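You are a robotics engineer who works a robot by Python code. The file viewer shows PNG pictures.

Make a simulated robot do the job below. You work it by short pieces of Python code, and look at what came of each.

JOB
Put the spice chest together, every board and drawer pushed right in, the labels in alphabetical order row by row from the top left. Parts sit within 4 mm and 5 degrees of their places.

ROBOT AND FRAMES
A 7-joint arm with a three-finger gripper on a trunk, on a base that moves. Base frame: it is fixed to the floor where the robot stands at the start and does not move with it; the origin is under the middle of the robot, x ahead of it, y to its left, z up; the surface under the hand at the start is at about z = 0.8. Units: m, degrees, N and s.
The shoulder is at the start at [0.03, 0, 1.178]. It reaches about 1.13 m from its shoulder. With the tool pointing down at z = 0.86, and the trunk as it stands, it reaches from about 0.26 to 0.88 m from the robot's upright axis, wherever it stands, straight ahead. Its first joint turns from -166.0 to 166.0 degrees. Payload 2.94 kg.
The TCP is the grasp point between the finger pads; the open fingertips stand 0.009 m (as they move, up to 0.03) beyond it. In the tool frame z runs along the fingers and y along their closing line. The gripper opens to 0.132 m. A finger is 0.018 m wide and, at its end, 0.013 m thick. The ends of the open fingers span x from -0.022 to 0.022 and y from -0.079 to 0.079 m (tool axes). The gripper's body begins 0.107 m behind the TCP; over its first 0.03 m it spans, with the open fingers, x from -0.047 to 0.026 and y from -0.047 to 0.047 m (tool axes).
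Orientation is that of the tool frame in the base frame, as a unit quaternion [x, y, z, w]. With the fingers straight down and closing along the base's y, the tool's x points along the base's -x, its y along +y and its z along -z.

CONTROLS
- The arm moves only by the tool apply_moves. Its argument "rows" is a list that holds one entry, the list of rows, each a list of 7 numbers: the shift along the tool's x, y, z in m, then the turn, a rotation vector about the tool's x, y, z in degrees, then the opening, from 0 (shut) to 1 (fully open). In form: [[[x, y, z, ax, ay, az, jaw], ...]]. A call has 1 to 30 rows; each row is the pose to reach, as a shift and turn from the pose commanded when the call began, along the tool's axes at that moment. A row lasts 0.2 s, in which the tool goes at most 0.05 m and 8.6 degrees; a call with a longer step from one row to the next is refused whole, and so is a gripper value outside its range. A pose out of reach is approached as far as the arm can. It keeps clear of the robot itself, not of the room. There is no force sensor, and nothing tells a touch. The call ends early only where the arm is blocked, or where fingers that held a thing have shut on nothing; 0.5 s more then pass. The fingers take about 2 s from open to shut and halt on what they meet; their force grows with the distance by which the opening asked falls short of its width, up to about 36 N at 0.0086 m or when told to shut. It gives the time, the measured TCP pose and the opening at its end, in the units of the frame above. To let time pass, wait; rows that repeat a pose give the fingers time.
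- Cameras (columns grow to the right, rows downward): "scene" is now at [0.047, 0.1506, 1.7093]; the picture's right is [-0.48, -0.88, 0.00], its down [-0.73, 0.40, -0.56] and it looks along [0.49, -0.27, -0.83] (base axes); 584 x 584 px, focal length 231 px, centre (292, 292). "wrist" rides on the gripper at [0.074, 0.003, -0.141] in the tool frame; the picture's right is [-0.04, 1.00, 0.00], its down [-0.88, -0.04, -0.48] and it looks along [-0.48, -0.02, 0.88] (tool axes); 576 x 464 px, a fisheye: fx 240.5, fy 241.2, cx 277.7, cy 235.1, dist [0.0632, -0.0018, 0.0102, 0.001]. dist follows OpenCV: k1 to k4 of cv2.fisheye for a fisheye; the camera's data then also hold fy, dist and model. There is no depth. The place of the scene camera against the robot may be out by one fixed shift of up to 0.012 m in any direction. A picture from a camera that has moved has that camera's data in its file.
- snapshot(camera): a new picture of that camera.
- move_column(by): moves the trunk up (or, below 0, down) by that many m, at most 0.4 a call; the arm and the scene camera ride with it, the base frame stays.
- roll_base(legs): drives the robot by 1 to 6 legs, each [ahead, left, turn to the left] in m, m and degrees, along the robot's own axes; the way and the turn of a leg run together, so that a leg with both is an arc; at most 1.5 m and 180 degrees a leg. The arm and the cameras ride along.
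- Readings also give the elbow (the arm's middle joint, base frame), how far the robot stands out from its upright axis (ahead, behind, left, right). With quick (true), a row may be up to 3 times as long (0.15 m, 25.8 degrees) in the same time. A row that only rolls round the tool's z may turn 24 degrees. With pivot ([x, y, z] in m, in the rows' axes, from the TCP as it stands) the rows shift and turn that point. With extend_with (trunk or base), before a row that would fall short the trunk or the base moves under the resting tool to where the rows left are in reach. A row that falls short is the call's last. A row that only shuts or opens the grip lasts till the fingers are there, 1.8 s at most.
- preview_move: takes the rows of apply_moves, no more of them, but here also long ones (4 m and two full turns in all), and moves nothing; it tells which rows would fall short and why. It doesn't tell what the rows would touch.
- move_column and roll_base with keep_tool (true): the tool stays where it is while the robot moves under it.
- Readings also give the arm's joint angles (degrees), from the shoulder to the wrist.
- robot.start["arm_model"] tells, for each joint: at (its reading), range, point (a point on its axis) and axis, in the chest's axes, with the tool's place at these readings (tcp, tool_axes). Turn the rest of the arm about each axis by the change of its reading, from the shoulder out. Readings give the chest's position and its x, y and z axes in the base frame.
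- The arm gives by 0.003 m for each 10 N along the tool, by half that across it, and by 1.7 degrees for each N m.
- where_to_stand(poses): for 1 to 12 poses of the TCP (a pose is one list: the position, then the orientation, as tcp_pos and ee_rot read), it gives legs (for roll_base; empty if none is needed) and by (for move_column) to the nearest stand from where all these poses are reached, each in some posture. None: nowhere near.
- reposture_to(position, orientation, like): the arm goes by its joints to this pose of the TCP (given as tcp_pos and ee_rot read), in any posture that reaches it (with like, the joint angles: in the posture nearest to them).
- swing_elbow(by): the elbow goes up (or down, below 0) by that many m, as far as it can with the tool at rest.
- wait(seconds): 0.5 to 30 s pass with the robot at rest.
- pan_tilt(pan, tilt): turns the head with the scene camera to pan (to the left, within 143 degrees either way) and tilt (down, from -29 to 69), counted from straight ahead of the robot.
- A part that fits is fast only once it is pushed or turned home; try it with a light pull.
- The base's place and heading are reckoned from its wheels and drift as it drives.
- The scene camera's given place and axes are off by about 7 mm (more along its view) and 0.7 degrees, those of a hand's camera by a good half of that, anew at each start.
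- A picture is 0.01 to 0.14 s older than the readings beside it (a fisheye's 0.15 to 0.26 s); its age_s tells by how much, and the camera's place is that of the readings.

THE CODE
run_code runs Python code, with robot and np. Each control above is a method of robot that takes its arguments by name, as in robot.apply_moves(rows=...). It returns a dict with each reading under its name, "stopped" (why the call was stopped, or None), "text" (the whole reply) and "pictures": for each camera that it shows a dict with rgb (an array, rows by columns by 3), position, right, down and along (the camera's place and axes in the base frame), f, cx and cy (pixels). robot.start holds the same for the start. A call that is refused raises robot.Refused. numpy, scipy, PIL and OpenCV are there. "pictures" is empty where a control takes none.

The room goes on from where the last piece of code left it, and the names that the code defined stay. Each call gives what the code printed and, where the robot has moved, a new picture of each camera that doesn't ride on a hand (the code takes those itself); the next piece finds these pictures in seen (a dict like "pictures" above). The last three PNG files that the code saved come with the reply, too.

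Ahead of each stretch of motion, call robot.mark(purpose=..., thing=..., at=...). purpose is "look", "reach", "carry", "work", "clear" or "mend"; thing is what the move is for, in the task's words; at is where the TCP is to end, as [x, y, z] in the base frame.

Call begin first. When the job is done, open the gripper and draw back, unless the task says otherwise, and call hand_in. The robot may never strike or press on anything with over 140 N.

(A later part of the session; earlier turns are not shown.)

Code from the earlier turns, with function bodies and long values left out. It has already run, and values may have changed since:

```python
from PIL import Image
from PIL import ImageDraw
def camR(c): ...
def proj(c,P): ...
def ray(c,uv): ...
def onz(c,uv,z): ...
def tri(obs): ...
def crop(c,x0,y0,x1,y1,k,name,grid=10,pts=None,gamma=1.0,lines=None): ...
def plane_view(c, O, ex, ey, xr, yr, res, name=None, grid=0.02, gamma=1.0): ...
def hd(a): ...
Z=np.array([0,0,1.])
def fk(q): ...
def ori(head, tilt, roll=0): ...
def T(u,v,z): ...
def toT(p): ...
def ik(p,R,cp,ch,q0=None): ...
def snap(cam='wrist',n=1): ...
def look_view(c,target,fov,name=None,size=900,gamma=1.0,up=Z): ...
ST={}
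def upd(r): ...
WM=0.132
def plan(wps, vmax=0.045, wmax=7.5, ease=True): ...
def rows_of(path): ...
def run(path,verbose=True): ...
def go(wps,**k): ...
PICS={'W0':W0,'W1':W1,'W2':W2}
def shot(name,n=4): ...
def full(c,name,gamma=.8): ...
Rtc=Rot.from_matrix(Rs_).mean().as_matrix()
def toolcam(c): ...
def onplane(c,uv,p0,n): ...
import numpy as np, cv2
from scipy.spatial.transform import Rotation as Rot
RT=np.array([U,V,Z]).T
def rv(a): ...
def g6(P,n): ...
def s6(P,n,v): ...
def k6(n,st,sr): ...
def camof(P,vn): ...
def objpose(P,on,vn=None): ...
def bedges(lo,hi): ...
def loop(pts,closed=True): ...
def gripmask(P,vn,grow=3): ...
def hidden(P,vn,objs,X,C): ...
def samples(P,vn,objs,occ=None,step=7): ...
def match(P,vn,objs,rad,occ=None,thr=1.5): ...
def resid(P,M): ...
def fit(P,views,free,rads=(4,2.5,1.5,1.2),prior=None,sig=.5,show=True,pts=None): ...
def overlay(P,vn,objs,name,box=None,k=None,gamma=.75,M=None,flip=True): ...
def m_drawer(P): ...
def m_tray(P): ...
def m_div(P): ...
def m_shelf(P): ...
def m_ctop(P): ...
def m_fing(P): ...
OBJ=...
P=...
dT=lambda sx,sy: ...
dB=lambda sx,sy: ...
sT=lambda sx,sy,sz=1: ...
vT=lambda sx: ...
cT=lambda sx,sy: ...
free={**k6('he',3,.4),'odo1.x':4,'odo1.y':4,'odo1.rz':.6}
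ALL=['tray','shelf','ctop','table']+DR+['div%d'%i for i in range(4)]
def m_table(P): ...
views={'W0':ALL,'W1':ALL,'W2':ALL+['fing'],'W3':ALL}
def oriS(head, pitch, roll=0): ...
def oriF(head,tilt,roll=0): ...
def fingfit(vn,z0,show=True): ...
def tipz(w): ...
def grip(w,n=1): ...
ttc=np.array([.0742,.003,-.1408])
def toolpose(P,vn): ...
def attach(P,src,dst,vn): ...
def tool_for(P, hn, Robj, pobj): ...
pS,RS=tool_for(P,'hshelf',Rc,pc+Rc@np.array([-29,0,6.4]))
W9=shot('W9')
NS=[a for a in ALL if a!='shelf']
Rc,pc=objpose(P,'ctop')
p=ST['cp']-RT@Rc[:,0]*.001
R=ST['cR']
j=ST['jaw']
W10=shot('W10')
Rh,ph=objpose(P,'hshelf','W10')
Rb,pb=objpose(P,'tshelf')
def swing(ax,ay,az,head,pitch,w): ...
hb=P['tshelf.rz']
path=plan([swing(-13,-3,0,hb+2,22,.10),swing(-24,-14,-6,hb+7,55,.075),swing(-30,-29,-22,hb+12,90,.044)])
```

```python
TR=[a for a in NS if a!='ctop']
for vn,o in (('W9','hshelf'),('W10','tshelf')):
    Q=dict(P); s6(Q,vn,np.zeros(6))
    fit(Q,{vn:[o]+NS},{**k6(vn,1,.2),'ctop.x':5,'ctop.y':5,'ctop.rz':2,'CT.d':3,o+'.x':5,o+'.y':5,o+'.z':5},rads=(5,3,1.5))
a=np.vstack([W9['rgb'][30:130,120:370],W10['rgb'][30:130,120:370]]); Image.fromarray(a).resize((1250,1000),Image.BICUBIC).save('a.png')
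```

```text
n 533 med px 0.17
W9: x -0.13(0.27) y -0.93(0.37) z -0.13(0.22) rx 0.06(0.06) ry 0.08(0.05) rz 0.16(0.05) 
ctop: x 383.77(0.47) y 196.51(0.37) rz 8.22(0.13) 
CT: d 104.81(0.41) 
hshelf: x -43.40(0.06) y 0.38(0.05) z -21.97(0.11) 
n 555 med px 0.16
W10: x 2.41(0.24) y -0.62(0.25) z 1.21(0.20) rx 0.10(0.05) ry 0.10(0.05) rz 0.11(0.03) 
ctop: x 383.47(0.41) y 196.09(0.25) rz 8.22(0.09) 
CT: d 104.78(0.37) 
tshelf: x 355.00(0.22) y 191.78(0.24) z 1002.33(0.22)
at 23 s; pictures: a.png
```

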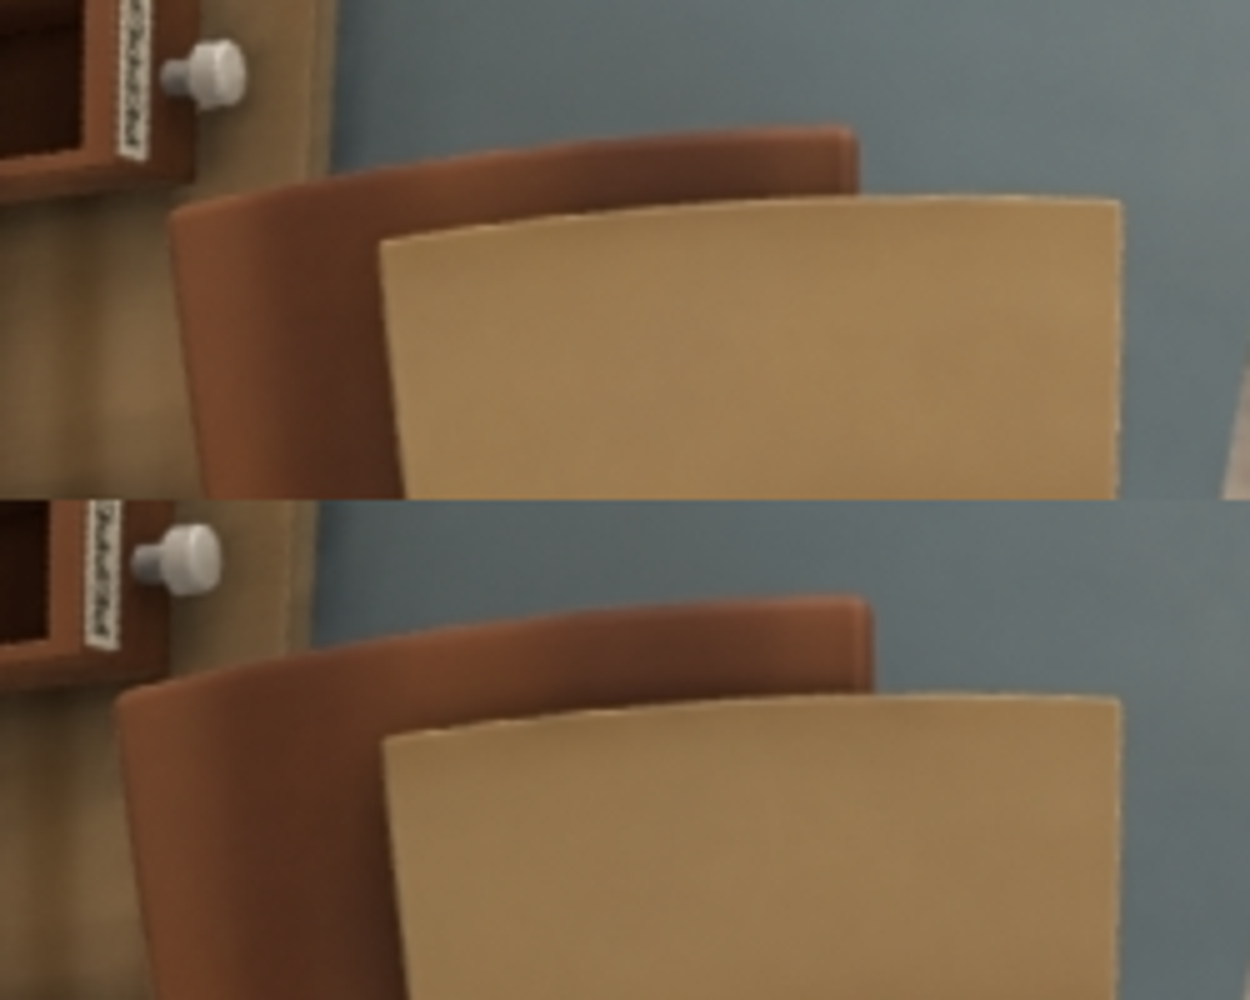

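```python
robot.mark(purpose='reach',thing='shelf board',at=list(RT@(pb+Rb@np.array([-8,-23,0]))/1000))
r=run(path); W11=shot('W11')
def rot90(c,name,gamma=.75,k=2.4):
    a=(255*(c['rgb'][:380]/255.)**gamma).astype(np.uint8)
    Image.fromarray(a).resize((int(576*k),int(380*k)),Image.BICUBIC).rotate(-90,expand=True).save(name)
rot90(W11,'a.png')
```

```text
t 26.2 T [0.304  0.1487 1.005 ] err mm [-0.5 -1.8  2.4] deg [-0.02 -0.26  0.18] w 0.0438 q [-41.0, -23.2, 58.3, 120.3, -108.3, 82.1, 66.7] elbow [ 0.05 -0.16  1.36] trunk 0.9986
at 26 s; pictures: scene, a.png
```

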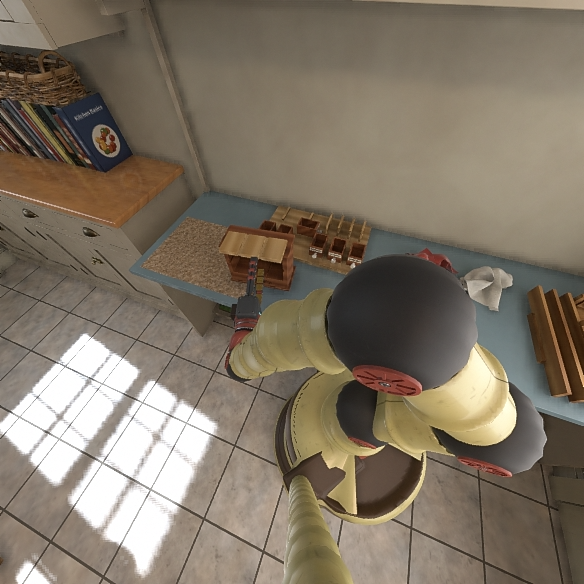

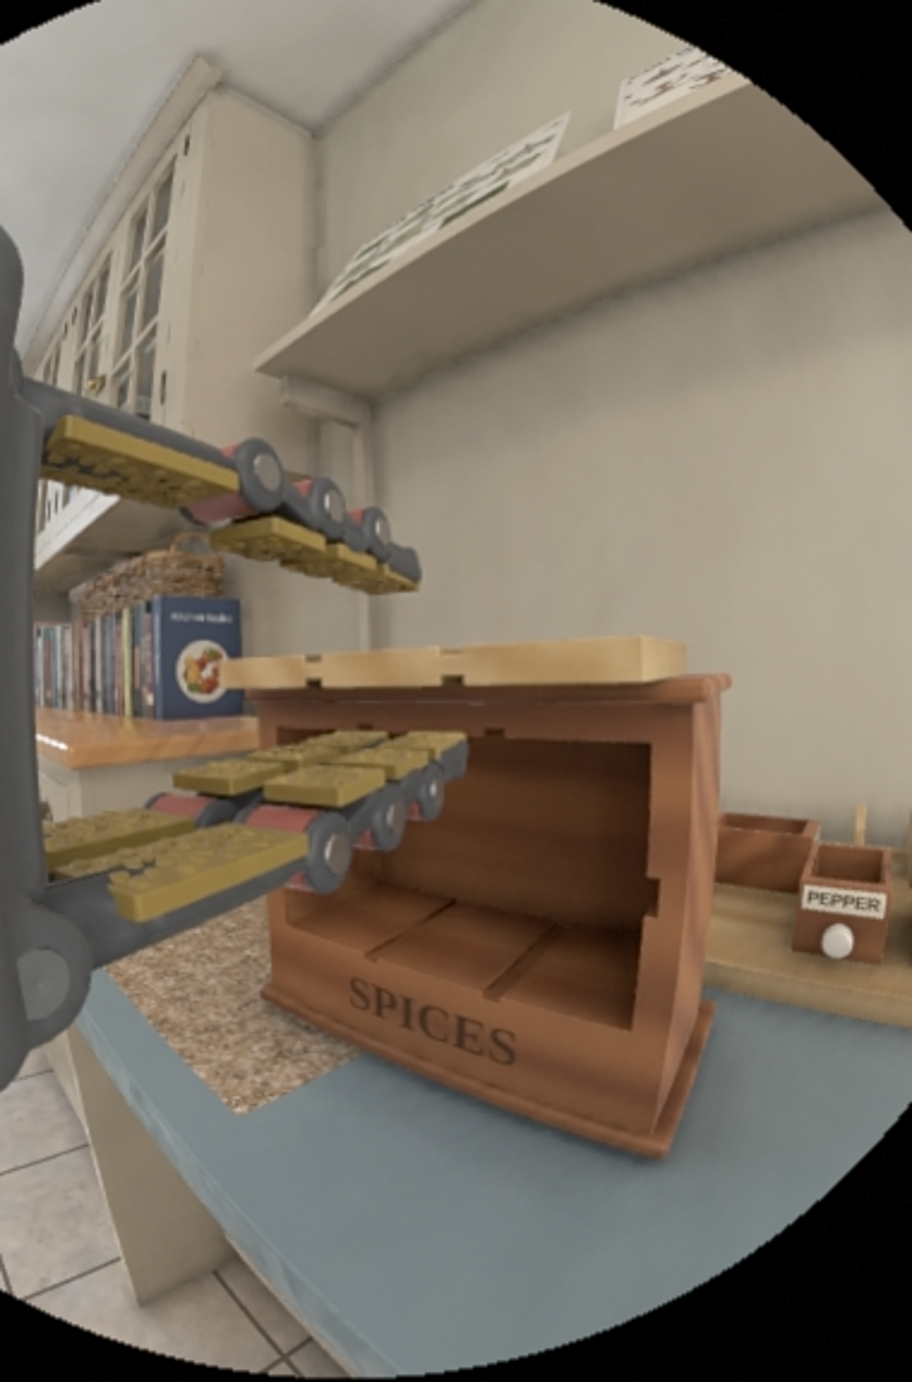

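```python
def toolpose(P,vn):
    c=PICS[vn]
    if 'tp' not in c:
        R=camR(c)@Rtc.T; u,_,w=np.linalg.svd(R); R=u@w
        ps=[c['position']-R@ttc,c['tcp']]; Rs=[R,c['R']]
        if 'cp' in c and not c.get('load'): ps+=[c['cp']]*3; Rs+=[c['cR']]*2
        c['tp']=(RT.T@Rot.from_matrix(Rs).mean().as_matrix(),RT.T@np.mean(ps,0)*1000)
    R,p=c['tp']
    d=g6(P,vn); R=rv(d[3:])@R; p=p+d[:3]
    if c.get('odo',0):
        g=g6(P,'odo'+str(c['odo'])); G=rv(g[3:]); o=np.array([500,150,850.]); return G@R,G@(p-o)+o+g[:3]
    return R,p
for vn in ('W10',): PICS[vn].pop('tp',None); s6(P,vn,np.zeros(6))
Rc=rv([0,0,8.25]); pc=np.array([383.6,196.3,0])+Rc[:,0]*4
plane_view(camof(P,'W11'),pc,-Rc[:,1],-Z,(-130,130),(-1020,-790),0.2,'a.png',10,.65)
im=Image.open('a.png'); d=ImageDraw.Draw(im)
for x in range(-120,130,20): d.text(((x+130)/.2-8,24),str(x),fill=(255,0,0))
for z in range(800,1020,10): d.text((70,(1020-z)/.2-5),str(z),fill=(255,0,0))
im.save('a.png')
```

```text
at 26 s; pictures: a.png
```

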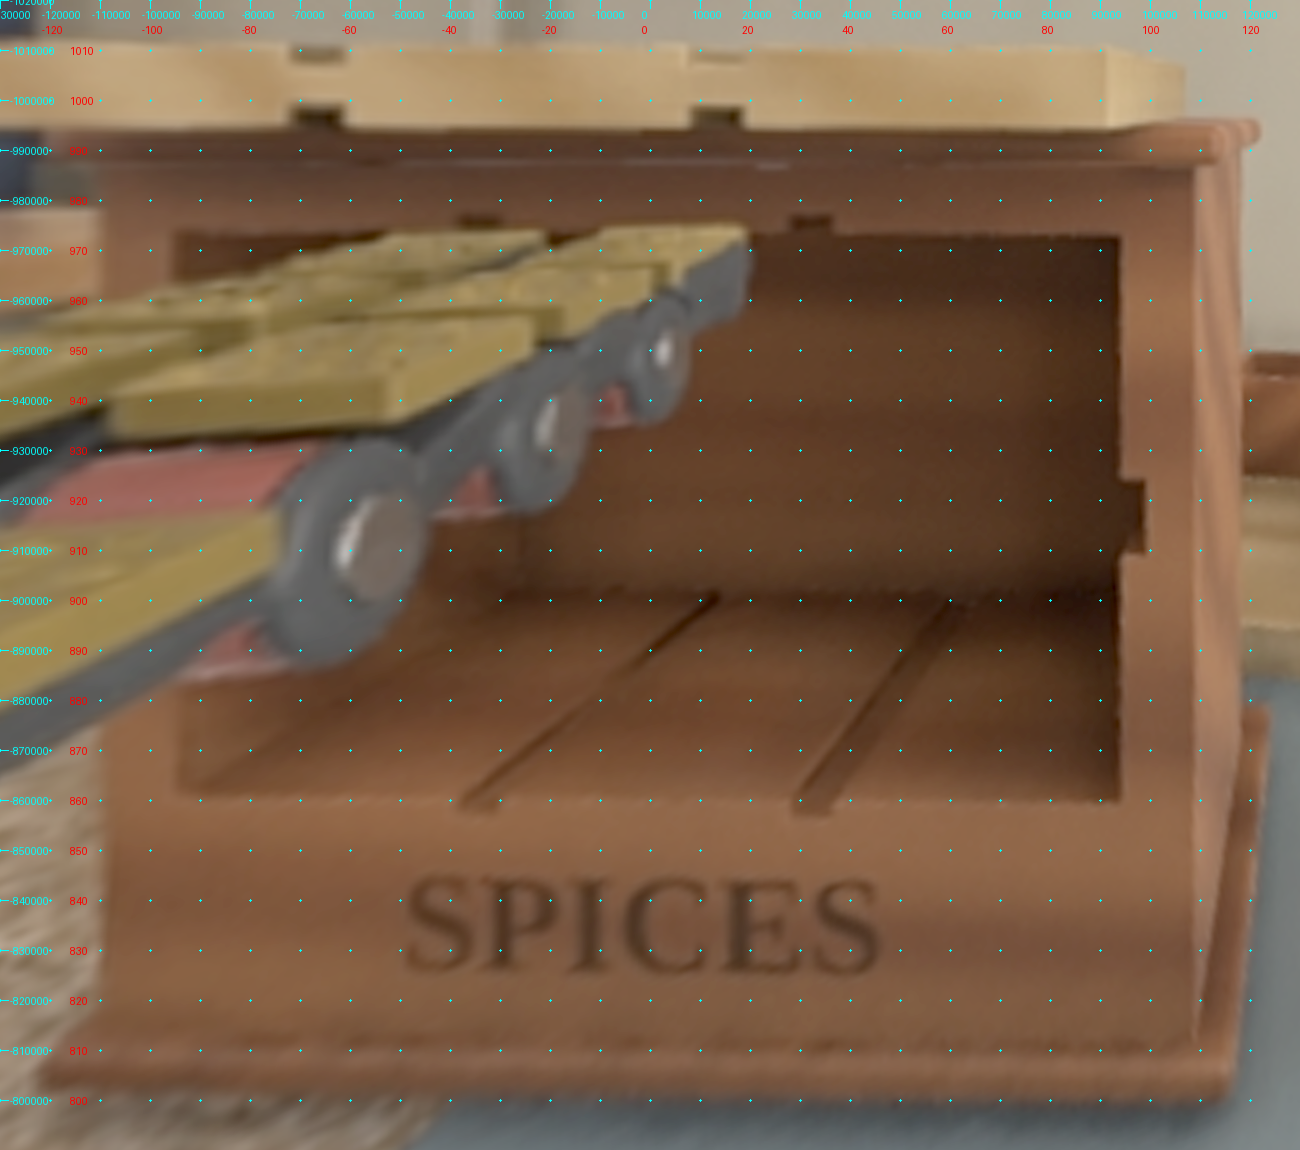

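```python
def m_chest(P):
    # origin: centre of the opening on the front face
    w,h,d,ow,od=P['C.w']/2,P['C.h']/2,P['C.d'],P['C.ow']/2,P['C.od']; sh,sd=P['C.sh']/2,P['C.sd']; s,g,gd=P['G.s']/2,P['C.gw']/2,P['C.gd']
    half=[(-w-sd,sh),(-w,sh),(-w,h),(-s-g,h),(-s-g,h+gd),(-s+g,h+gd),(-s+g,h),(s-g,h),(s-g,h+gd),(s+g,h+gd),(s+g,h),(w,h),(w,sh),(w+sd,sh)]
    pr=half+[(y,-z) for y,z in half[::-1]]
    E=loop([(0,y,z) for y,z in pr])
    b,t=-P['C.b'],P['C.t']; o=P['C.co']; tt=P['C.top']
    E+=[((x,y,b+3),(x,y,t-3)) for x in (0,od) for y in (-ow,ow)]
    E+=[((0,y,z),(d-6,y,z)) for y,z in pr if abs(z)<h-1 or abs(y)<w-1]
    B=[((0,-ow,b),(od,ow,-h-gd)),((0,-ow,h+gd),(od,ow,t)),((0,-ow,b),(od,-w-sd,t)),((0,w+sd,b),(od,ow,t)),((d,-ow,b),(od,ow,t)),((-o,-ow-o,t),(od+o,ow+o,tt))]
    for y0,y1 in ((-ow,-s-g),(-s+g,s-g),(s+g,ow)): B+=[((0,y0,b),(od,y1,-h)),((0,y0,h),(od,y1,t))]
    for y0,y1 in ((-ow,-w),(w,ow)): B+=[((0,y0,b),(od,y1,-sh)),((0,y0,sh),(od,y1,t))]
    return E,B
OBJ['chest']=dict(m=m_chest)
P.update({'C.w':190,'C.h':114,'C.d':89,'C.ow':220,'C.od':95,'C.sh':14.8,'C.sd':5,'C.gw':8.8,'C.gd':3.5,'C.b':108,'C.t':71,'C.co':5,'C.top':79})
s6(P,'chest',(388.5,197.5,916.5,0,0,8.25)); P['S.t']=13.8; P['G.d']=3.5; P['G.w']=9
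fit(P,{'W11':['tshelf','chest']+TR},{**k6('W11',1,.2),'chest.x':3,'chest.y':3,'chest.z':3,'tshelf.x':2,'tshelf.y':2,'tshelf.z':2},rads=(4,2),show=True)
for vn in views: views[vn]=[('chest' if o=='ctop' else o) for o in views[vn]]
views['W10']=['tshelf','chest']+TR; views['W11']=['tshelf','chest']+TR
for k in list(free):
    if k.startswith(('ctop','CT.')): free.pop(k)
for vn in views: free.update(k6(vn,.8,.15))
free.update({'chest.x':5,'chest.y':5,'chest.z':5,'chest.rz':2,'chest.rx':.3,'chest.ry':.3,'tshelf.x':5,'tshelf.y':5,'tshelf.z':5,'tshelf.rz':2,'tshelf.rx':.3,'tshelf.ry':.3,'C.w':3,'C.h':3,'C.ow':3,'C.od':4,'C.sh':1,'C.sd':1,'C.gw':1,'C.gd':1,'G.d':.5})
fit(P,views,free,rads=(3,2,1.2))
overlay(P,'W11',['tshelf','chest'],'a.png',flip=-90)
```

```text
n 306 med px 0.27
W11: x 1.97(0.21) y -1.21(0.44) z -0.02(0.55) rx -0.28(0.05) ry 0.33(0.08) rz 0.50(0.06) 
chest: x 389.36(0.39) y 197.21(0.36) z 915.93(0.46) 
tshelf: x 356.78(0.75) y 192.65(0.58) z 1001.77(0.48) 
n 4950 med px 0.14
he: x 0.33(0.51) y 1.06(0.22) z 2.70(0.45) rx -0.06(0.05) ry -0.27(0.05) rz -0.37(0.07) 
odo1: x 2.32(1.12) y 4.58(0.96) rz 0.32(0.16) 
W0: x 0.09(0.79) y 0.18(0.78) z -0.36(0.40) rx -0.05(0.07) ry 0.13(0.08) rz 0.02(0.15) 
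W1: x -1.04(0.54) y -0.34(0.58) z 0.82(0.51) rx 0.12(0.07) ry -0.16(0.07) rz 0.03(0.08) 
W2: x 0.68(0.52) y 0.30(0.55) z 0.70(0.38) rx -0.03(0.09) ry -0.03(0.08) rz 0.03(0.09) 
W3: x 0.33(0.57) y 0.07(0.61) z -0.90(0.33) rx -0.15(0.06) ry 0.09(0.07) rz -0.02(0.09) 
tray: x 557.43(0.56) y -149.45(0.80) z 816.50(0.54) rz 0.56(0.08) 
T: d 296.07(0.42) w 457.07(0.75) 
shelf: x 754.18(0.40) y 190.45(0.55) z 834.65(0.54) rz 0.54(0.08) 
S: w 199.99(0.32) d 88.48(0.15) t 13.31(0.15) 
D: w 56.02(0.09) d 88.25(0.13) h 47.44(0.13) 
V: d 87.91(0.36) h 52.48(0.33) 
ginger: x 35.45(0.22) y 31.91(0.53) rz -0.20(0.31) 
allspice: x 35.35(0.18) y 110.24(0.51) rz -0.03(0.20) 
pepper: x 35.31(0.12) y 188.81(0.52) rz 0.06(0.09) 
nutmeg: x 35.40(0.11) y 346.55(0.63) rz -0.14(0.09) 
cloves: x 35.37(0.13) y 425.26(0.70) rz -0.07(0.12) 
rot: x 165.13(0.23) y 218.05(0.54) rz 88.45(0.07) 
div0: x 185.11(0.56) y 34.12(0.66) 
div1: x 185.15(0.54) y 83.71(0.59) 
div2: x 185.11(0.55) y 133.49(0.58) 
div3: x 185.31(0.36) y 183.29(0.54) 
table: z 798.21(0.61) rz 0.55(0.07) 
W: f 275.17(0.54) b 872.83(0.67) 
F: e 2.83(0.50) z 8.67(0.36) 
D: t 4.82(0.04) tf 9.51(0.06) lw 50.65(0.31) l0 29.81(0.22) l1 46.16(0.19) 
V: t 7.50(0.13) 
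G: w 9.59(0.04) s 66.83(0.12) 
odo2: x -0.71(0.76) y 0.63(0.66) rz 0.14(0.10) 
W4: x -0.23(0.53) y -0.35(0.47) z 0.25(0.33) rx -0.12(0.06) ry -0.01(0.07) rz -0.09(0.06) 
W5: x -0.01(0.40) y -0.03(0.39) z -1.78(0.32) rx -0.08(0.07) ry 0.02(0.06) rz -0.08(0.06) 
W6: x -0.74(0.41) y -0.14(0.39) z 0.22(0.33) rx 0.02(0.06) ry -0.08(0.06) rz -0.04(0.06) 
W9: x -0.94(0.46) y -0.23(0.49) z -0.02(0.35) rx 0.09(0.08) ry 0.10(0.07) rz 0.11(0.07) 
W8: x 0.32(0.41) y 0.15(0.40) z -0.01(0.35) rx -0.03(0.07) ry -0.05(0.07) rz -0.03(0.06) 
hshelf: x -43.56(0.14) y -0.13(0.51) z -22.52(0.47) rx -0.17(0.08) ry 0.19(0.15) rz 0.10(0.08) 
W10: x 1.04(0.45) y 0.18(0.43) z 1.29(0.31) rx 0.05(0.07) ry 0.04(0.07) rz 0.07(0.06) 
W11: x 0.52(0.60) y 0.21(0.48) z -0.19(0.50) rx -0.07(0.09) ry 0.31(0.07) rz 0.10(0.09) 
chest: x 387.82(0.46) y 197.80(0.64) z 916.06(0.51) rz 7.88(0.11) rx 0.06(0.08) ry 0.13(0.13) 
tshelf: x 357.94(0.55) y 192.53(0.65) z 1001.28(0.49) rz 8.42(0.12) rx 0.09(0.09) ry -0.02(0.18) 
C: w 190.73(0.49) h 113.00(0.32) ow 219.89(0.48) od 99.33(0.60) sh 14.83(0.60) sd 4.95(0.29) gw 8.92(0.41) gd 3.74(0.26) 
G: d 0.13(0.08)
at 26 s; pictures: a.png
```

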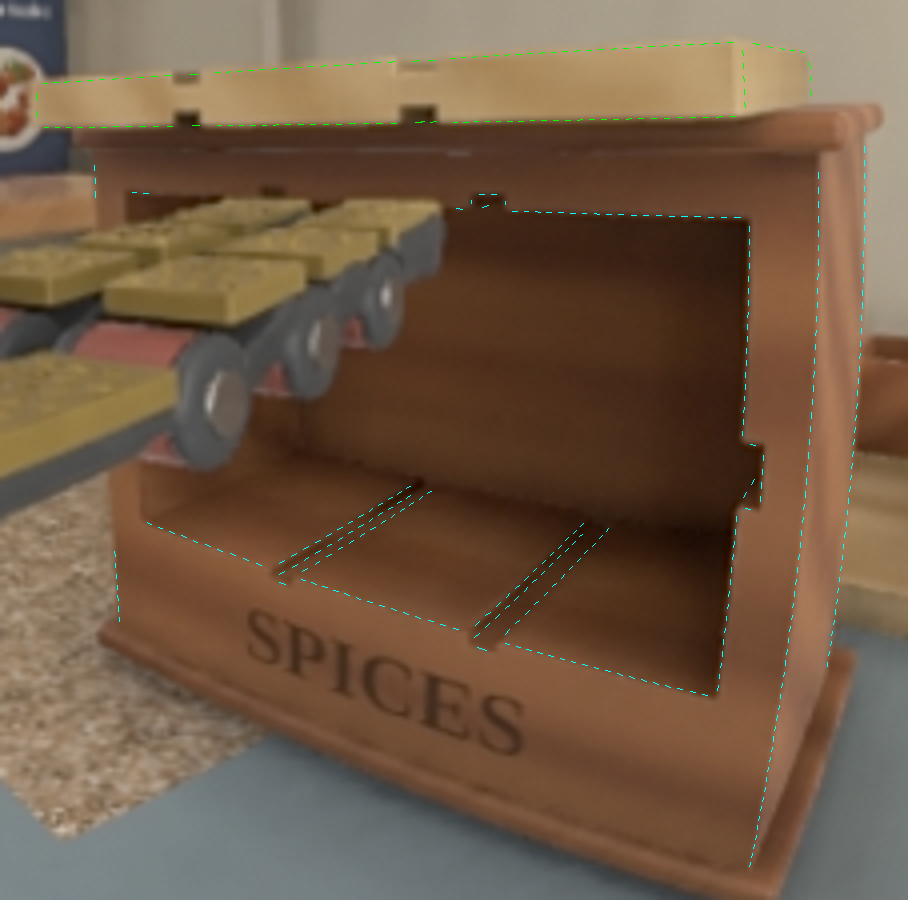

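```python
def m_shelf(P):
    w,d,t,g,gd,s=P['S.w']/2,P['S.d'],P['S.t']/2,P['G.w']/2,P['G.d'],P['G.s']/2
    top=[(-w,t),(-s-g,t),(-s-g,t-gd),(-s+g,t-gd),(-s+g,t),(s-g,t),(s-g,t-gd),(s+g,t-gd),(s+g,t),(w,t)]
    pr=top+[(y,-z) for y,z in top[::-1]]
    E=loop([(0,y,z) for y,z in pr])+loop([(d,y,z) for y,z in pr])+[((0,y,z),(d,y,z)) for i,(y,z) in enumerate(pr) if i%10 in (0,1,4,5,8,9)]
    return E,[((0,-w,-t),(d,-s-g,t)),((0,-s+g,-t),(d,s-g,t)),((0,s+g,-t),(d,w,t)),((0,-w,-t+gd),(d,w,t-gd))]
for o in ('shelf','hshelf','tshelf'): OBJ[o]['m']=m_shelf
def m_ctop(P):
    w,d=P['CT.w']/2,P['CT.d']; return loop([(0,-w,0),(d,-w,0),(d,w,0),(0,w,0)]),[]
OBJ['ctop']=dict(m=m_ctop,parent='chest'); s6(P,'ctop',(-4.5,0,78.5,0,0,0)); P['CT.d']=105; P['C.top']=77.5; P['C.co']=4
P['G.d']=3.7; free.pop('G.d'); free.update({'ctop.x':2,'ctop.z':2,'CT.w':3,'CT.d':3})
for vn in ('W0','W1','W3','W9','W10'): views[vn]=views[vn]+['ctop']
M=fit(P,views,free,rads=(3,2,1.2),show=False)
def pp(*pre): print(' '.join('%s %.2f'%(k,v) for k,v in P.items() if k.split('.')[0] in pre))
pp('he','F');pp('chest','ctop','CT');pp('tshelf');pp('C','S','G');pp('W11')
Rb,pb=objpose(P,'tshelf'); Rc,pc=objpose(P,'chest'); print('board in chest',Rc.T@(pb-pc))
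def cmd_for(p,R,vn):
    # command that gives true pose (p,R), using the offset between command and fitted pose in view vn
    Rt,pt=toolpose(P,vn); c=PICS[vn]; return p+(c['cp']-RT@pt/1000),c['cR']@(RT@Rt).T@R
Rg=oriS(P['tshelf.rz']+12,90); pg=RT@(pb+Rb@np.array([20,-17,.4]))/1000-Rg[:,2]*.0293
pg,Rg=cmd_for(pg,Rg,'W11')
r=run(plan([(pg,Rg,.028)],vmax=.02)+[(pg,Rg,0)]); W12=shot('W12'); rot90(W12,'a.png')
```

```text
F.w 132.10 F.z 8.69 F.e 3.02 he.x 0.48 he.y 1.12 he.z 2.72 he.rx -0.04 he.ry -0.27 he.rz -0.36
CT.w 231.73 CT.d 105.00 ctop.x -6.09 ctop.y 0.00 ctop.z 77.50 ctop.rx 0.00 ctop.ry 0.00 ctop.rz 0.00 chest.x 387.95 chest.y 197.81 chest.z 915.95 chest.rx 0.10 chest.ry 0.20 chest.rz 7.85
tshelf.x 356.35 tshelf.y 192.29 tshelf.z 1001.05 tshelf.rx 0.10 tshelf.ry -0.03 tshelf.rz 8.44
S.w 200.27 S.d 88.65 S.t 13.14 G.w 9.60 G.d 3.70 G.s 66.91 C.w 190.96 C.h 112.87 C.d 89.00 C.ow 220.11 C.od 99.06 C.sh 14.85 C.sd 4.94 C.gw 8.77 C.gd 3.82 C.b 108.00 C.t 71.00 C.co 4.00 C.top 77.50
W11.x 0.67 W11.y 0.24 W11.z -0.37 W11.rx -0.05 W11.ry 0.32 W11.rz 0.08
board in chest [-32.3448  -0.9974  85.0021]
t 28.5 T [0.3498 0.1688 1.0031] err mm [-1.   0.3  1.9] deg [0.06 0.11 0.14] w 0.0139 q [-32.4, -20.8, 58.8, 116.7, -116.2, 78.5, 67.6] elbow [ 0.07 -0.14  1.36] trunk 0.9985
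at 29 s; pictures: scene, a.png
```

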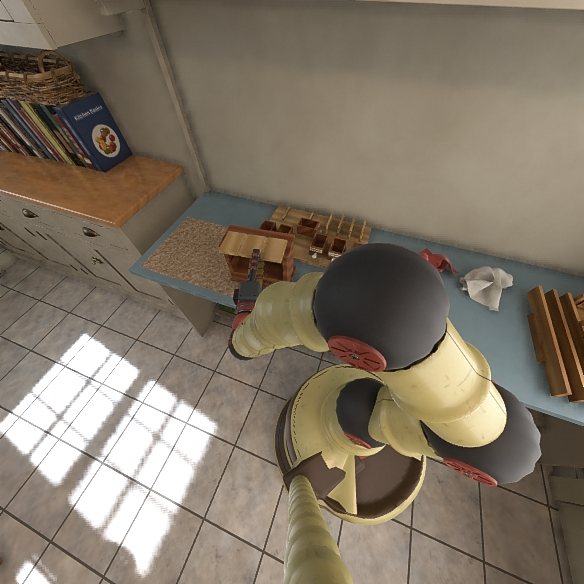

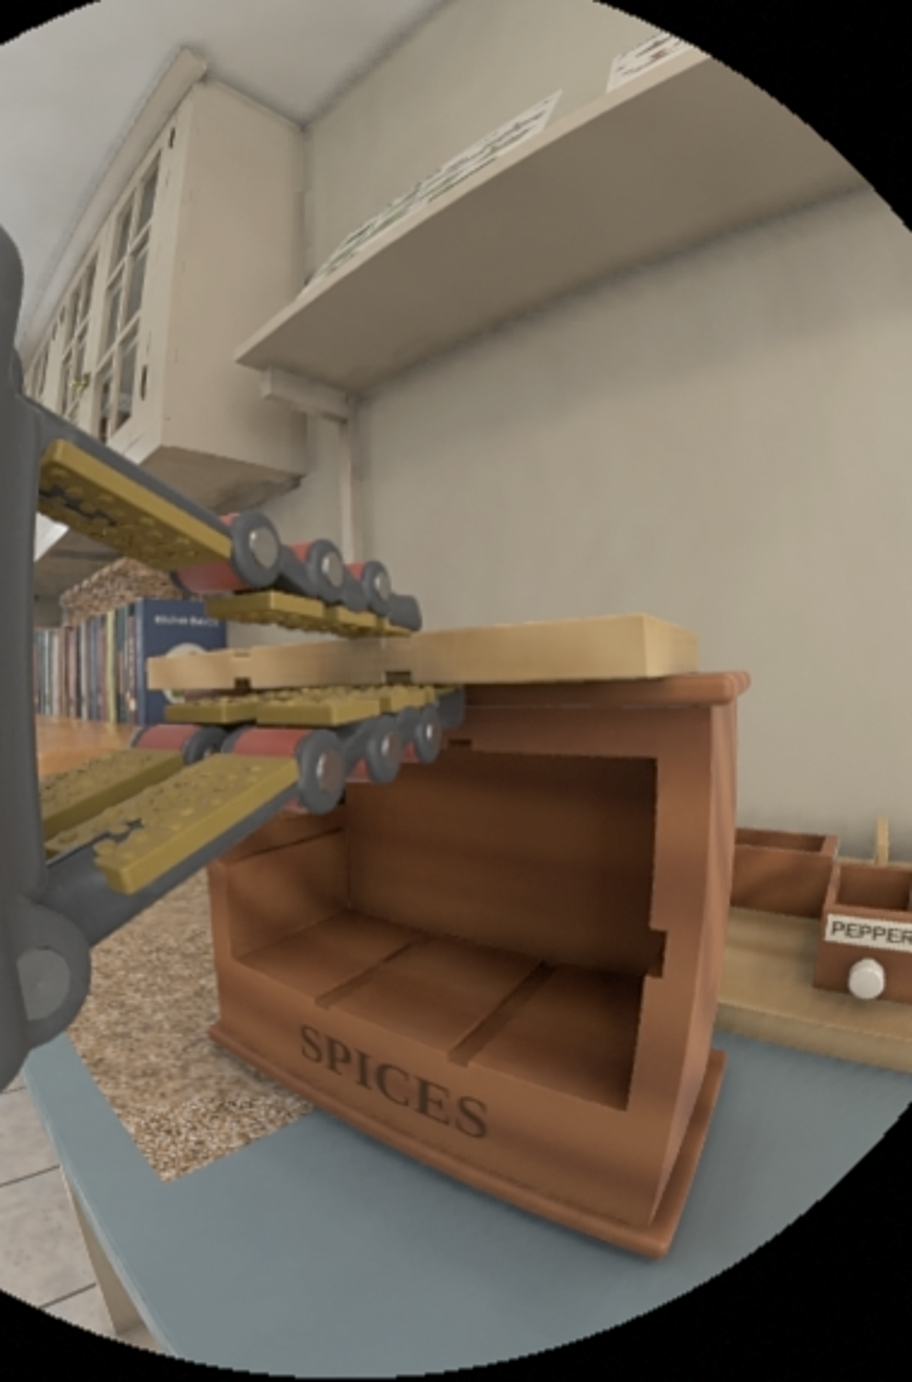

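```python
fit(P,{'W12':['chest']+TR},k6('W12',1,.2),rads=(4,2,1.2))
attach(P,'tshelf','hs','W12')
fit(P,{'W12':['hs']},{**k6('hs',1,.5)},rads=(4,2,1.2))
def rel(P,o,vn,pts):
    Rc,pc=objpose(P,'chest'); R,p=objpose(P,o,vn)
    return (np.array(pts,float)@R.T+p-pc)@Rc,np.degrees(Rot.from_matrix(Rc.T@R).as_rotvec())
def at_chest(hn,xyz,vn,rot=(0,0,0)):
    Rc,pc=objpose(P,'chest'); p,R=tool_for(P,hn,Rc@rv(rot),pc+Rc@np.array(xyz,float)); return cmd_for(p,R,vn) if vn else (p,R)
print(rel(P,'hs','W12',[(0,0,0)]))
robot.mark(purpose='carry',thing='shelf board',at=list(at_chest('hs',(0,0,0),'W12')[0]))
wp=[at_chest('hs',x,'W12')+(None,) for x in ((-45,0,91),(-106,0,88),(-113,0,50),(-108,0,0))]
path=plan(wp,vmax=.03); print(len(path),robot.preview_move(rows=[rows_of(path)])['text'])
r=run(path); W13=shot('W13'); rot90(W13,'a.png')
fit(P,{'W13':['hs','chest']+TR},{**k6('W13',1,.2),**k6('hs',1,.5)},rads=(4,2,1.2))
overlay(P,'W13',['hs','chest'],'b.png',flip=-90)
```

```text
n 258 med px 0.14
W12: x -0.27(0.15) y -0.59(0.11) z -0.87(0.10) rx 0.26(0.05) ry 0.06(0.04) rz 0.17(0.04) 
n 40 med px 0.17
hs: x 9.11(0.44) y 24.36(0.20) z 0.49(0.17) rx 0.38(0.12) ry -0.15(0.23) rz -0.40(0.22) 
(array([[-32.7854,   0.1844,  85.4432]]), array([ 0.366 , -0.3751,  0.1958]))
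7 every row is in reach
t 30.5 T [0.2764 0.1566 0.9182] err mm [ 0.5 -1.6  2. ] deg [-0.26 -0.06 -0.18] w 0.0139 q [-46.5, -12.7, 67.3, 111.9, -103.3, 86.4, 76.4] elbow [ 0.04 -0.08  1.31] trunk 0.9979
n 261 med px 0.18
W13: x 1.17(0.12) y -1.38(0.16) z -0.11(0.17) rx -0.06(0.06) ry 0.14(0.05) rz 0.06(0.05) 
hs: x 8.08(0.52) y 23.96(0.21) z 1.01(0.14) rx 0.47(0.11) ry 0.15(0.25) rz -0.57(0.22)
at 31 s; pictures: scene, a.png, b.png
```

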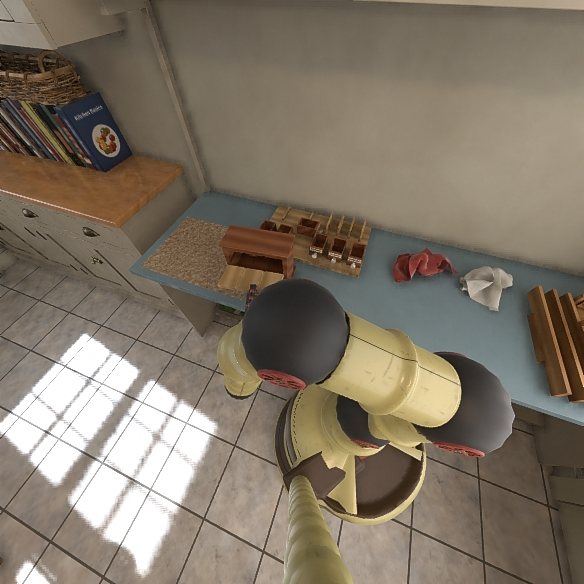

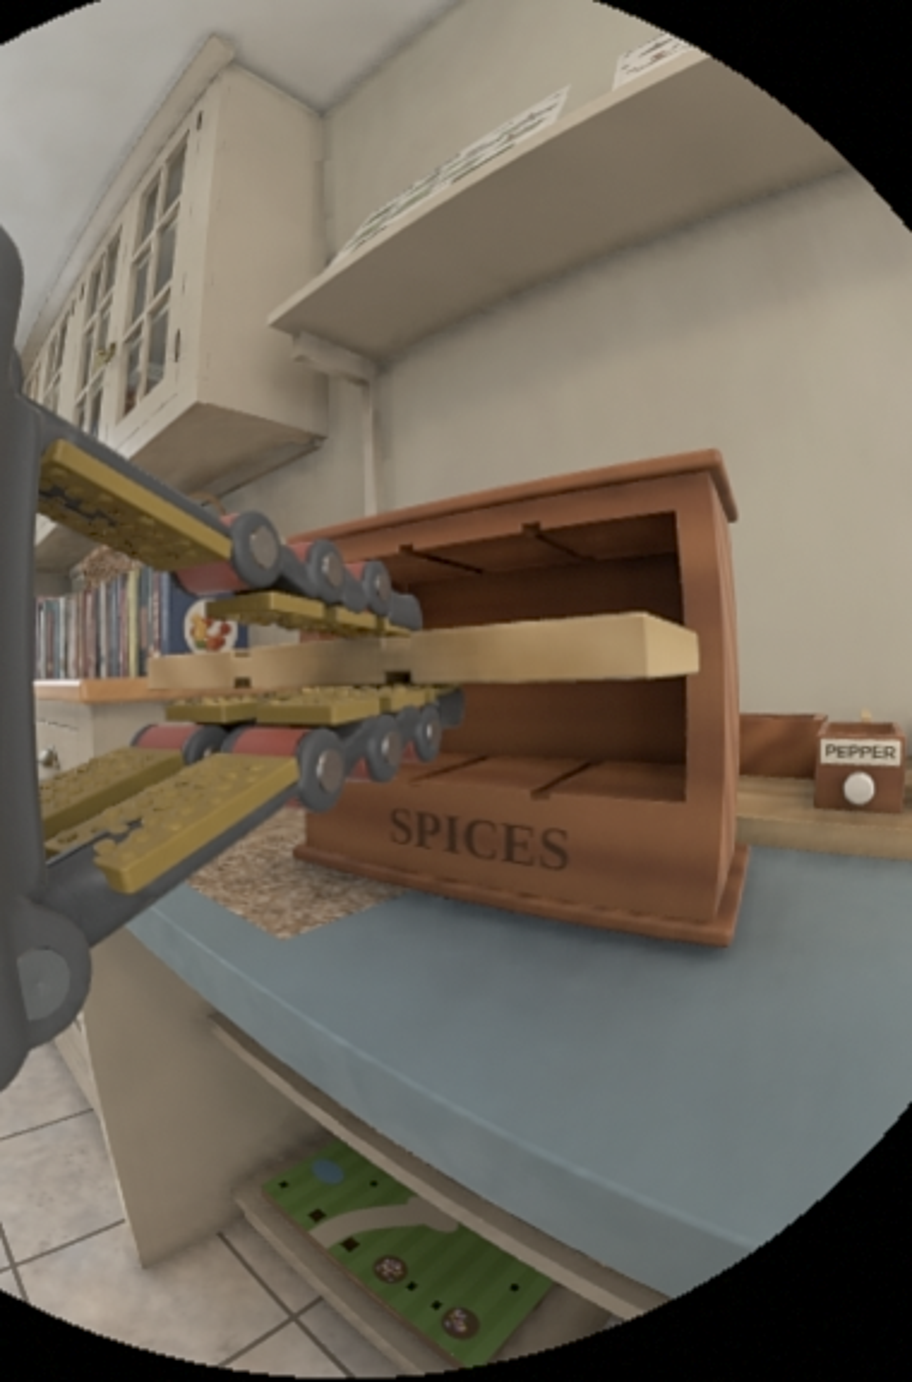

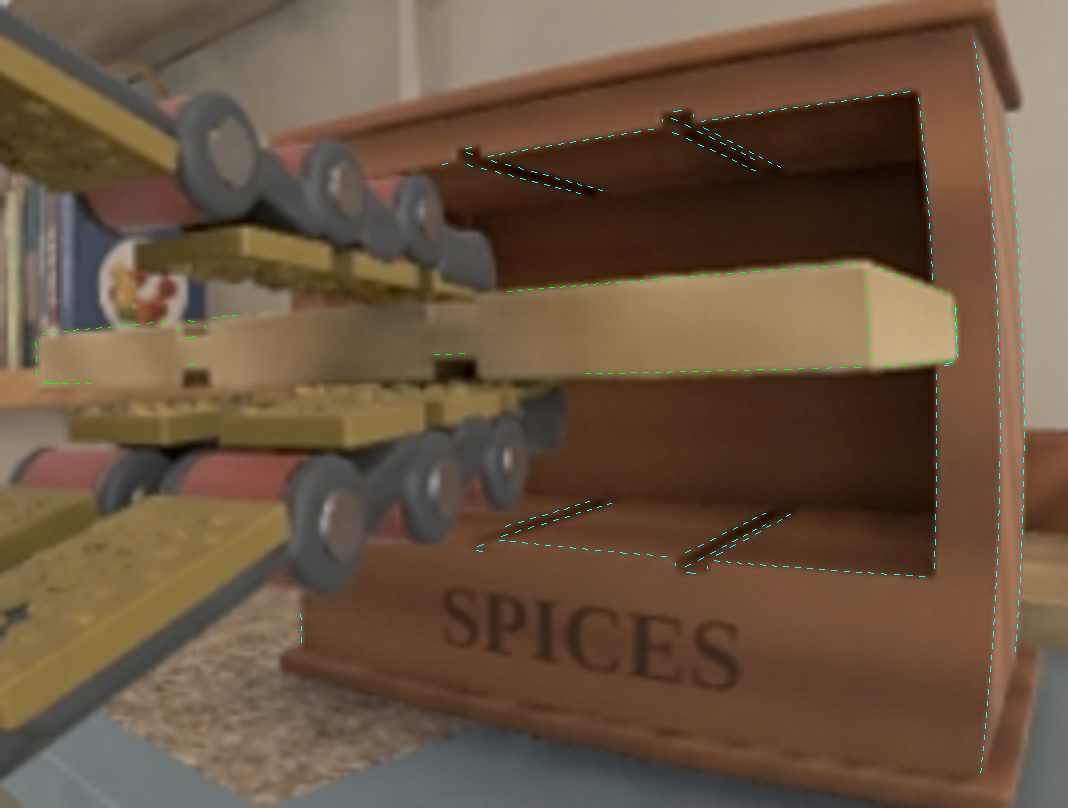

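```python
print(W13['rgb'][130:134,252:290].mean(0).round(0)[:,1])
print(W13['rgb'][92:104,222:226].mean(1).round(0)[:,0])
views['W12']=['chest']+TR; views['W13']=['hs','chest']+TR
for vn in views: free.update(k6(vn,.8,.15))
free.update(k6('hs',1,.5))
P0=dict(P)
for gam in (1.0,2.2):
    for c in PICS.values(): c['g']=255*(c['rgb']/255.)**gam*(1 if gam==1 else 1.6)
    Q=dict(P0); fit(Q,views,free,rads=(2,1.2,1.0),show=False); P_=P; P=Q
    print('gamma',gam); pp('he');pp('chest');pp('hs');pp('C','S','G','D','V');pp('W13')
    w=P['S.w']/2;d=P['S.d']; print(*rel(P,'hs','W13',[(d,-w,0),(d,w,0),(0,-w,0),(0,w,0)]))
    if gam==1: P1=Q
    else: P2=Q
```

```text
[ 16.  16.  14.  18.  54. 104. 117. 112. 112. 112. 112. 112. 112. 113. 113. 113. 112. 111. 110. 110. 109. 108. 106. 106. 105. 104. 103. 103. 102.
  99.  87.  45.  20.  19.  20.  20.  21.  21.]
[116. 116. 115. 113. 106.  71.  31.  23.  24.  24.  24.  24.]
gamma 1.0
he.x 0.51 he.y 1.24 he.z 2.58 he.rx -0.04 he.ry -0.27 he.rz -0.32
chest.x 388.02 chest.y 198.00 chest.z 915.73 chest.rx 0.00 chest.ry 0.16 chest.rz 7.86
hs.x 7.90 hs.y 23.86 hs.z 0.67 hs.rx 0.36 hs.ry 0.19 hs.rz -0.51
D.w 56.07 D.d 88.28 D.h 47.53 D.t 4.83 D.tf 9.48 D.lw 50.70 D.l0 29.80 D.l1 45.93 D.kz 18.00 V.t 7.51 V.d 88.04 V.h 52.47 S.w 200.08 S.d 88.58 S.t 13.80 G.w 9.59 G.d 3.70 G.s 66.84 C.w 190.60 C.h 113.19 C.d 89.00 C.ow 219.83 C.od 99.32 C.sh 14.71 C.sd 4.97 C.gw 9.13 C.gd 3.63 C.b 108.00 C.t 71.00 C.co 4.00 C.top 77.50
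W13.x 1.11 W13.y -0.91 W13.z -0.25 W13.rx -0.13 W13.ry 0.08 W13.rz 0.01
[[ -19.8494 -102.5834    0.5371]
 [ -18.3498   97.4829   -1.0264]
 [-108.421  -101.9139    1.259 ]
 [-106.9213   98.1525   -0.3046]] [-0.446   0.4686 -0.4313]
gamma 2.2
he.x 0.52 he.y 1.26 he.z 2.37 he.rx -0.04 he.ry -0.29 he.rz -0.34
chest.x 388.03 chest.y 198.22 chest.z 915.78 chest.rx 0.00 chest.ry 0.15 chest.rz 7.88
hs.x 8.38 hs.y 23.86 hs.z 0.77 hs.rx 0.40 hs.ry 0.26 hs.rz -0.42
D.w 55.87 D.d 88.09 D.h 47.75 D.t 4.51 D.tf 9.25 D.lw 50.25 D.l0 30.38 D.l1 46.15 D.kz 18.00 V.t 7.25 V.d 88.15 V.h 52.85 S.w 199.89 S.d 88.24 S.t 13.59 G.w 9.71 G.d 3.70 G.s 66.88 C.w 191.37 C.h 113.62 C.d 89.00 C.ow 220.35 C.od 98.84 C.sh 15.04 C.sd 4.92 C.gw 9.22 C.gd 3.63 C.b 108.00 C.t 71.00 C.co 4.00 C.top 77.50
W13.x 1.12 W13.y -0.95 W13.z -0.20 W13.rx -0.13 W13.ry 0.10 W13.rz 0.02
[[ -19.6086 -102.5972    0.4573]
 [ -18.3723   97.2859   -0.9947]
 [-107.8413 -102.0452    1.3242]
 [-106.605    97.8379   -0.1278]] [-0.4145  0.5642 -0.3564]
at 31 s; pictures: none, as the robot has not moved
```

```python
P={k:(P1[k]+P2[k])/2 for k in P1}
GAM=1.6
def lin(c): c['g']=255*(c['rgb']/255.)**GAM*1.35
for c in PICS.values(): lin(c)
_shot=shot
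def shot(name,n=4): c=_shot(name,n); lin(c); return c
r=go([at_chest('hs',(-98,0,0),'W13')+(None,),at_chest('hs',(-92,0,0),'W13')+(None,)],vmax=.008)
W14=shot('W14')
fit(P,{'W14':['hs','chest']+TR},{**k6('W14',1,.2)},rads=(3,1.5,1.0))
w=P['S.w']/2;d=P['S.d']; SC=[(d,-w,0),(d,w,0),(0,-w,0),(0,w,0)]; print(*rel(P,'hs','W14',SC))
Q=dict(P); fit(Q,{'W14':['hs','chest']},{**k6('W14',1,.2),**k6('hs',.5,.3)},rads=(1.5,1.0)); print(*rel(Q,'hs','W14',SC))
overlay(P,'W14',['hs','chest'],'b.png',flip=-90)
Image.fromarray((255*(W14['rgb'][65:125,240:305]/255.)**.7).astype(np.uint8)).resize((975,900),Image.BICUBIC).rotate(-90,expand=True).save('a.png')
```

```text
t 31.3 T [0.2911 0.1613 0.9157] err mm [ 0.  -1.   0.3] deg [-0.37 -0.13 -0.06] w 0.0139 q [-43.3, -12.1, 67.8, 111.1, -107.1, 86.5, 77.3] elbow [ 0.05 -0.07  1.31] trunk 0.9978
n 268 med px 0.12
W14: x -0.93(0.09) y -0.43(0.13) z 0.94(0.15) rx -0.07(0.05) ry 0.21(0.04) rz 0.12(0.05) 
[[ -5.4229 -98.6803   0.764 ]
 [ -5.9434 101.3042   0.7524]
 [-93.8304 -98.9104   0.8105]
 [-94.3509 101.0741   0.7989]] [-0.0034  0.0301  0.1491]
n 172 med px 0.09
W14: x -0.59(0.31) y -0.22(0.19) z 0.62(0.33) rx -0.01(0.06) ry 0.03(0.15) rz 0.07(0.08) 
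hs: x 8.16(0.34) y 23.93(0.16) z 0.54(0.11) rx 0.25(0.08) ry 0.26(0.19) rz -0.51(0.15) 
[[ -5.1794 -98.6181   0.7002]
 [ -5.3532 101.3667   0.3471]
 [-93.587  -98.6953   0.5078]
 [-93.7608 101.2895   0.1546]] [-0.1011 -0.1248  0.0499]
at 31 s; pictures: scene, b.png, a.png
```

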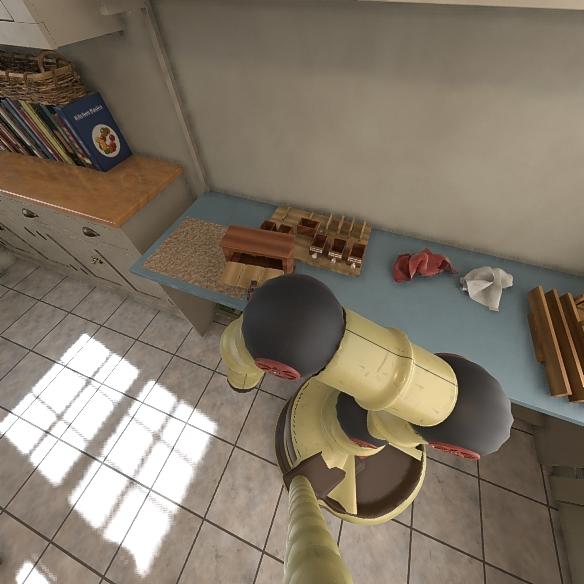

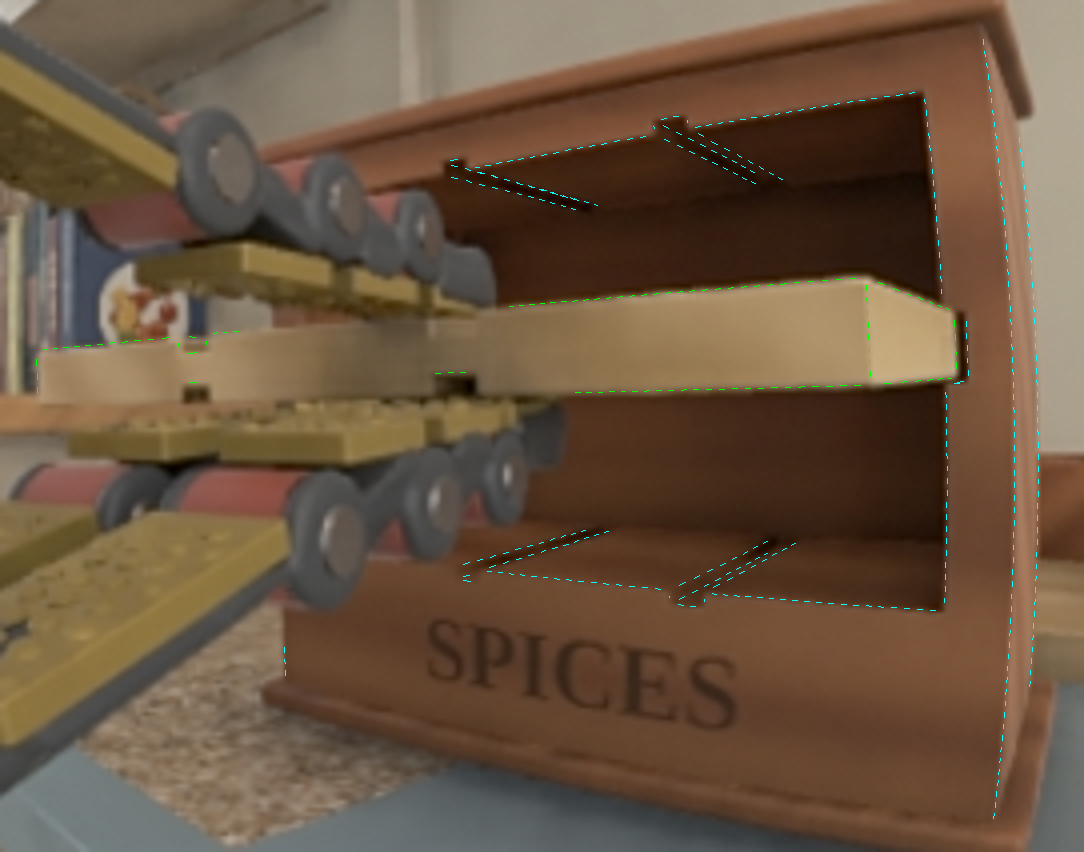

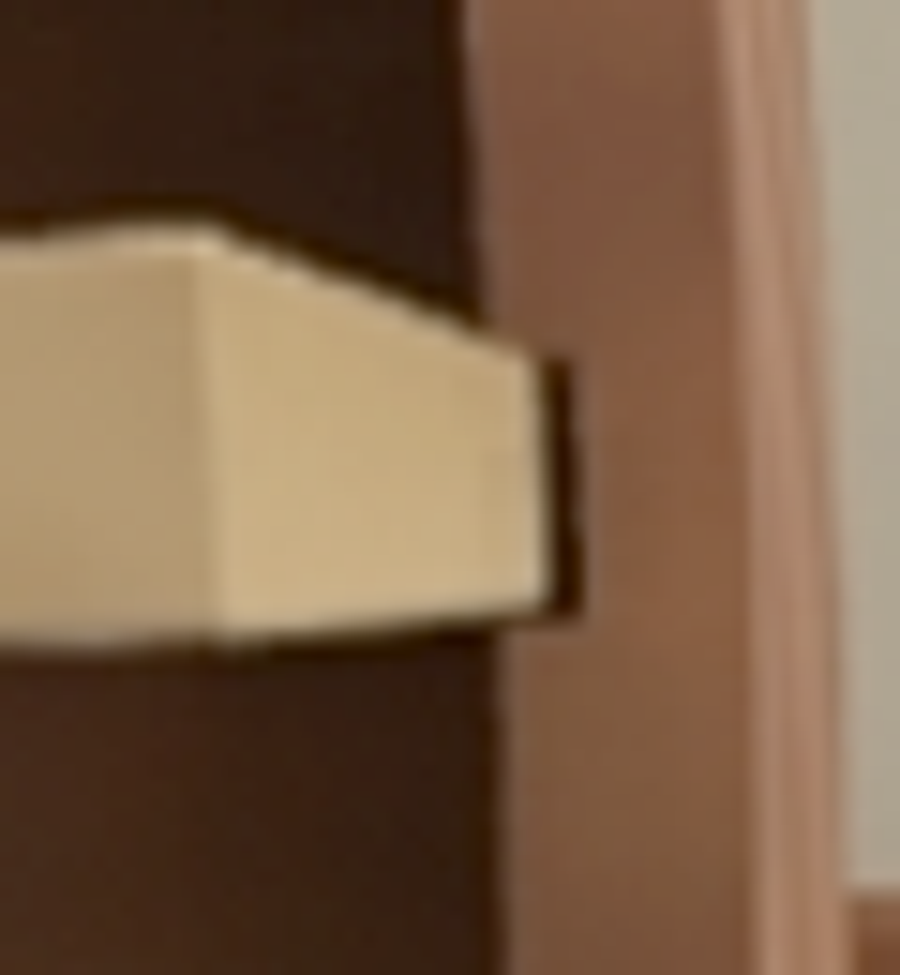

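```python
for k in Q:
    if k.startswith(('hs.','W14.')): P[k]=(P[k]+Q[k])/2
r=go([at_chest('hs',(-90,0,0),'W14')+(None,)],vmax=.003)
def meas(name,hn,pts,objs=None,rads=(3,1.5,1.0),hs=(.3,.2)):
    c=shot(name); objs=objs or ['chest']+TR
    fit(P,{name:[hn]+objs},{**k6(name,1.5,.3),**k6(hn,*hs)},rads=rads); print(*[a.round(2) for a in rel(P,hn,name,pts)]); return c
W15=meas('W15','hs',SC)
Image.fromarray((255*(W15['rgb'][65:125,240:305]/255.)**.7).astype(np.uint8)).resize((975,900),Image.BICUBIC).rotate(-90,expand=True).save('a.png')
```

```text
t 32.0 T [0.2953 0.1608 0.9173] err mm [ 0.2 -0.9  2.5] deg [-0.35 -0.04  0.04] w 0.0139 q [-42.7, -12.2, 67.8, 111.2, -107.8, 86.3, 77.4] elbow [ 0.05 -0.07  1.31] trunk 0.9978
n 268 med px 0.15
W15: x -0.85(0.09) y 0.03(0.13) z -0.10(0.15) rx -0.12(0.06) ry -0.01(0.05) rz 0.18(0.05) 
hs: x 8.18(0.25) y 23.93(0.14) z 0.55(0.10) rx 0.25(0.07) ry 0.26(0.16) rz -0.50(0.13) 
[[ -1.28 -99.31   0.29]
 [ -1.82 100.67  -0.21]
 [-89.68 -99.55   0.21]
 [-90.23 100.43  -0.3 ]] [-0.14 -0.06  0.16]
at 32 s; pictures: scene, a.png
```

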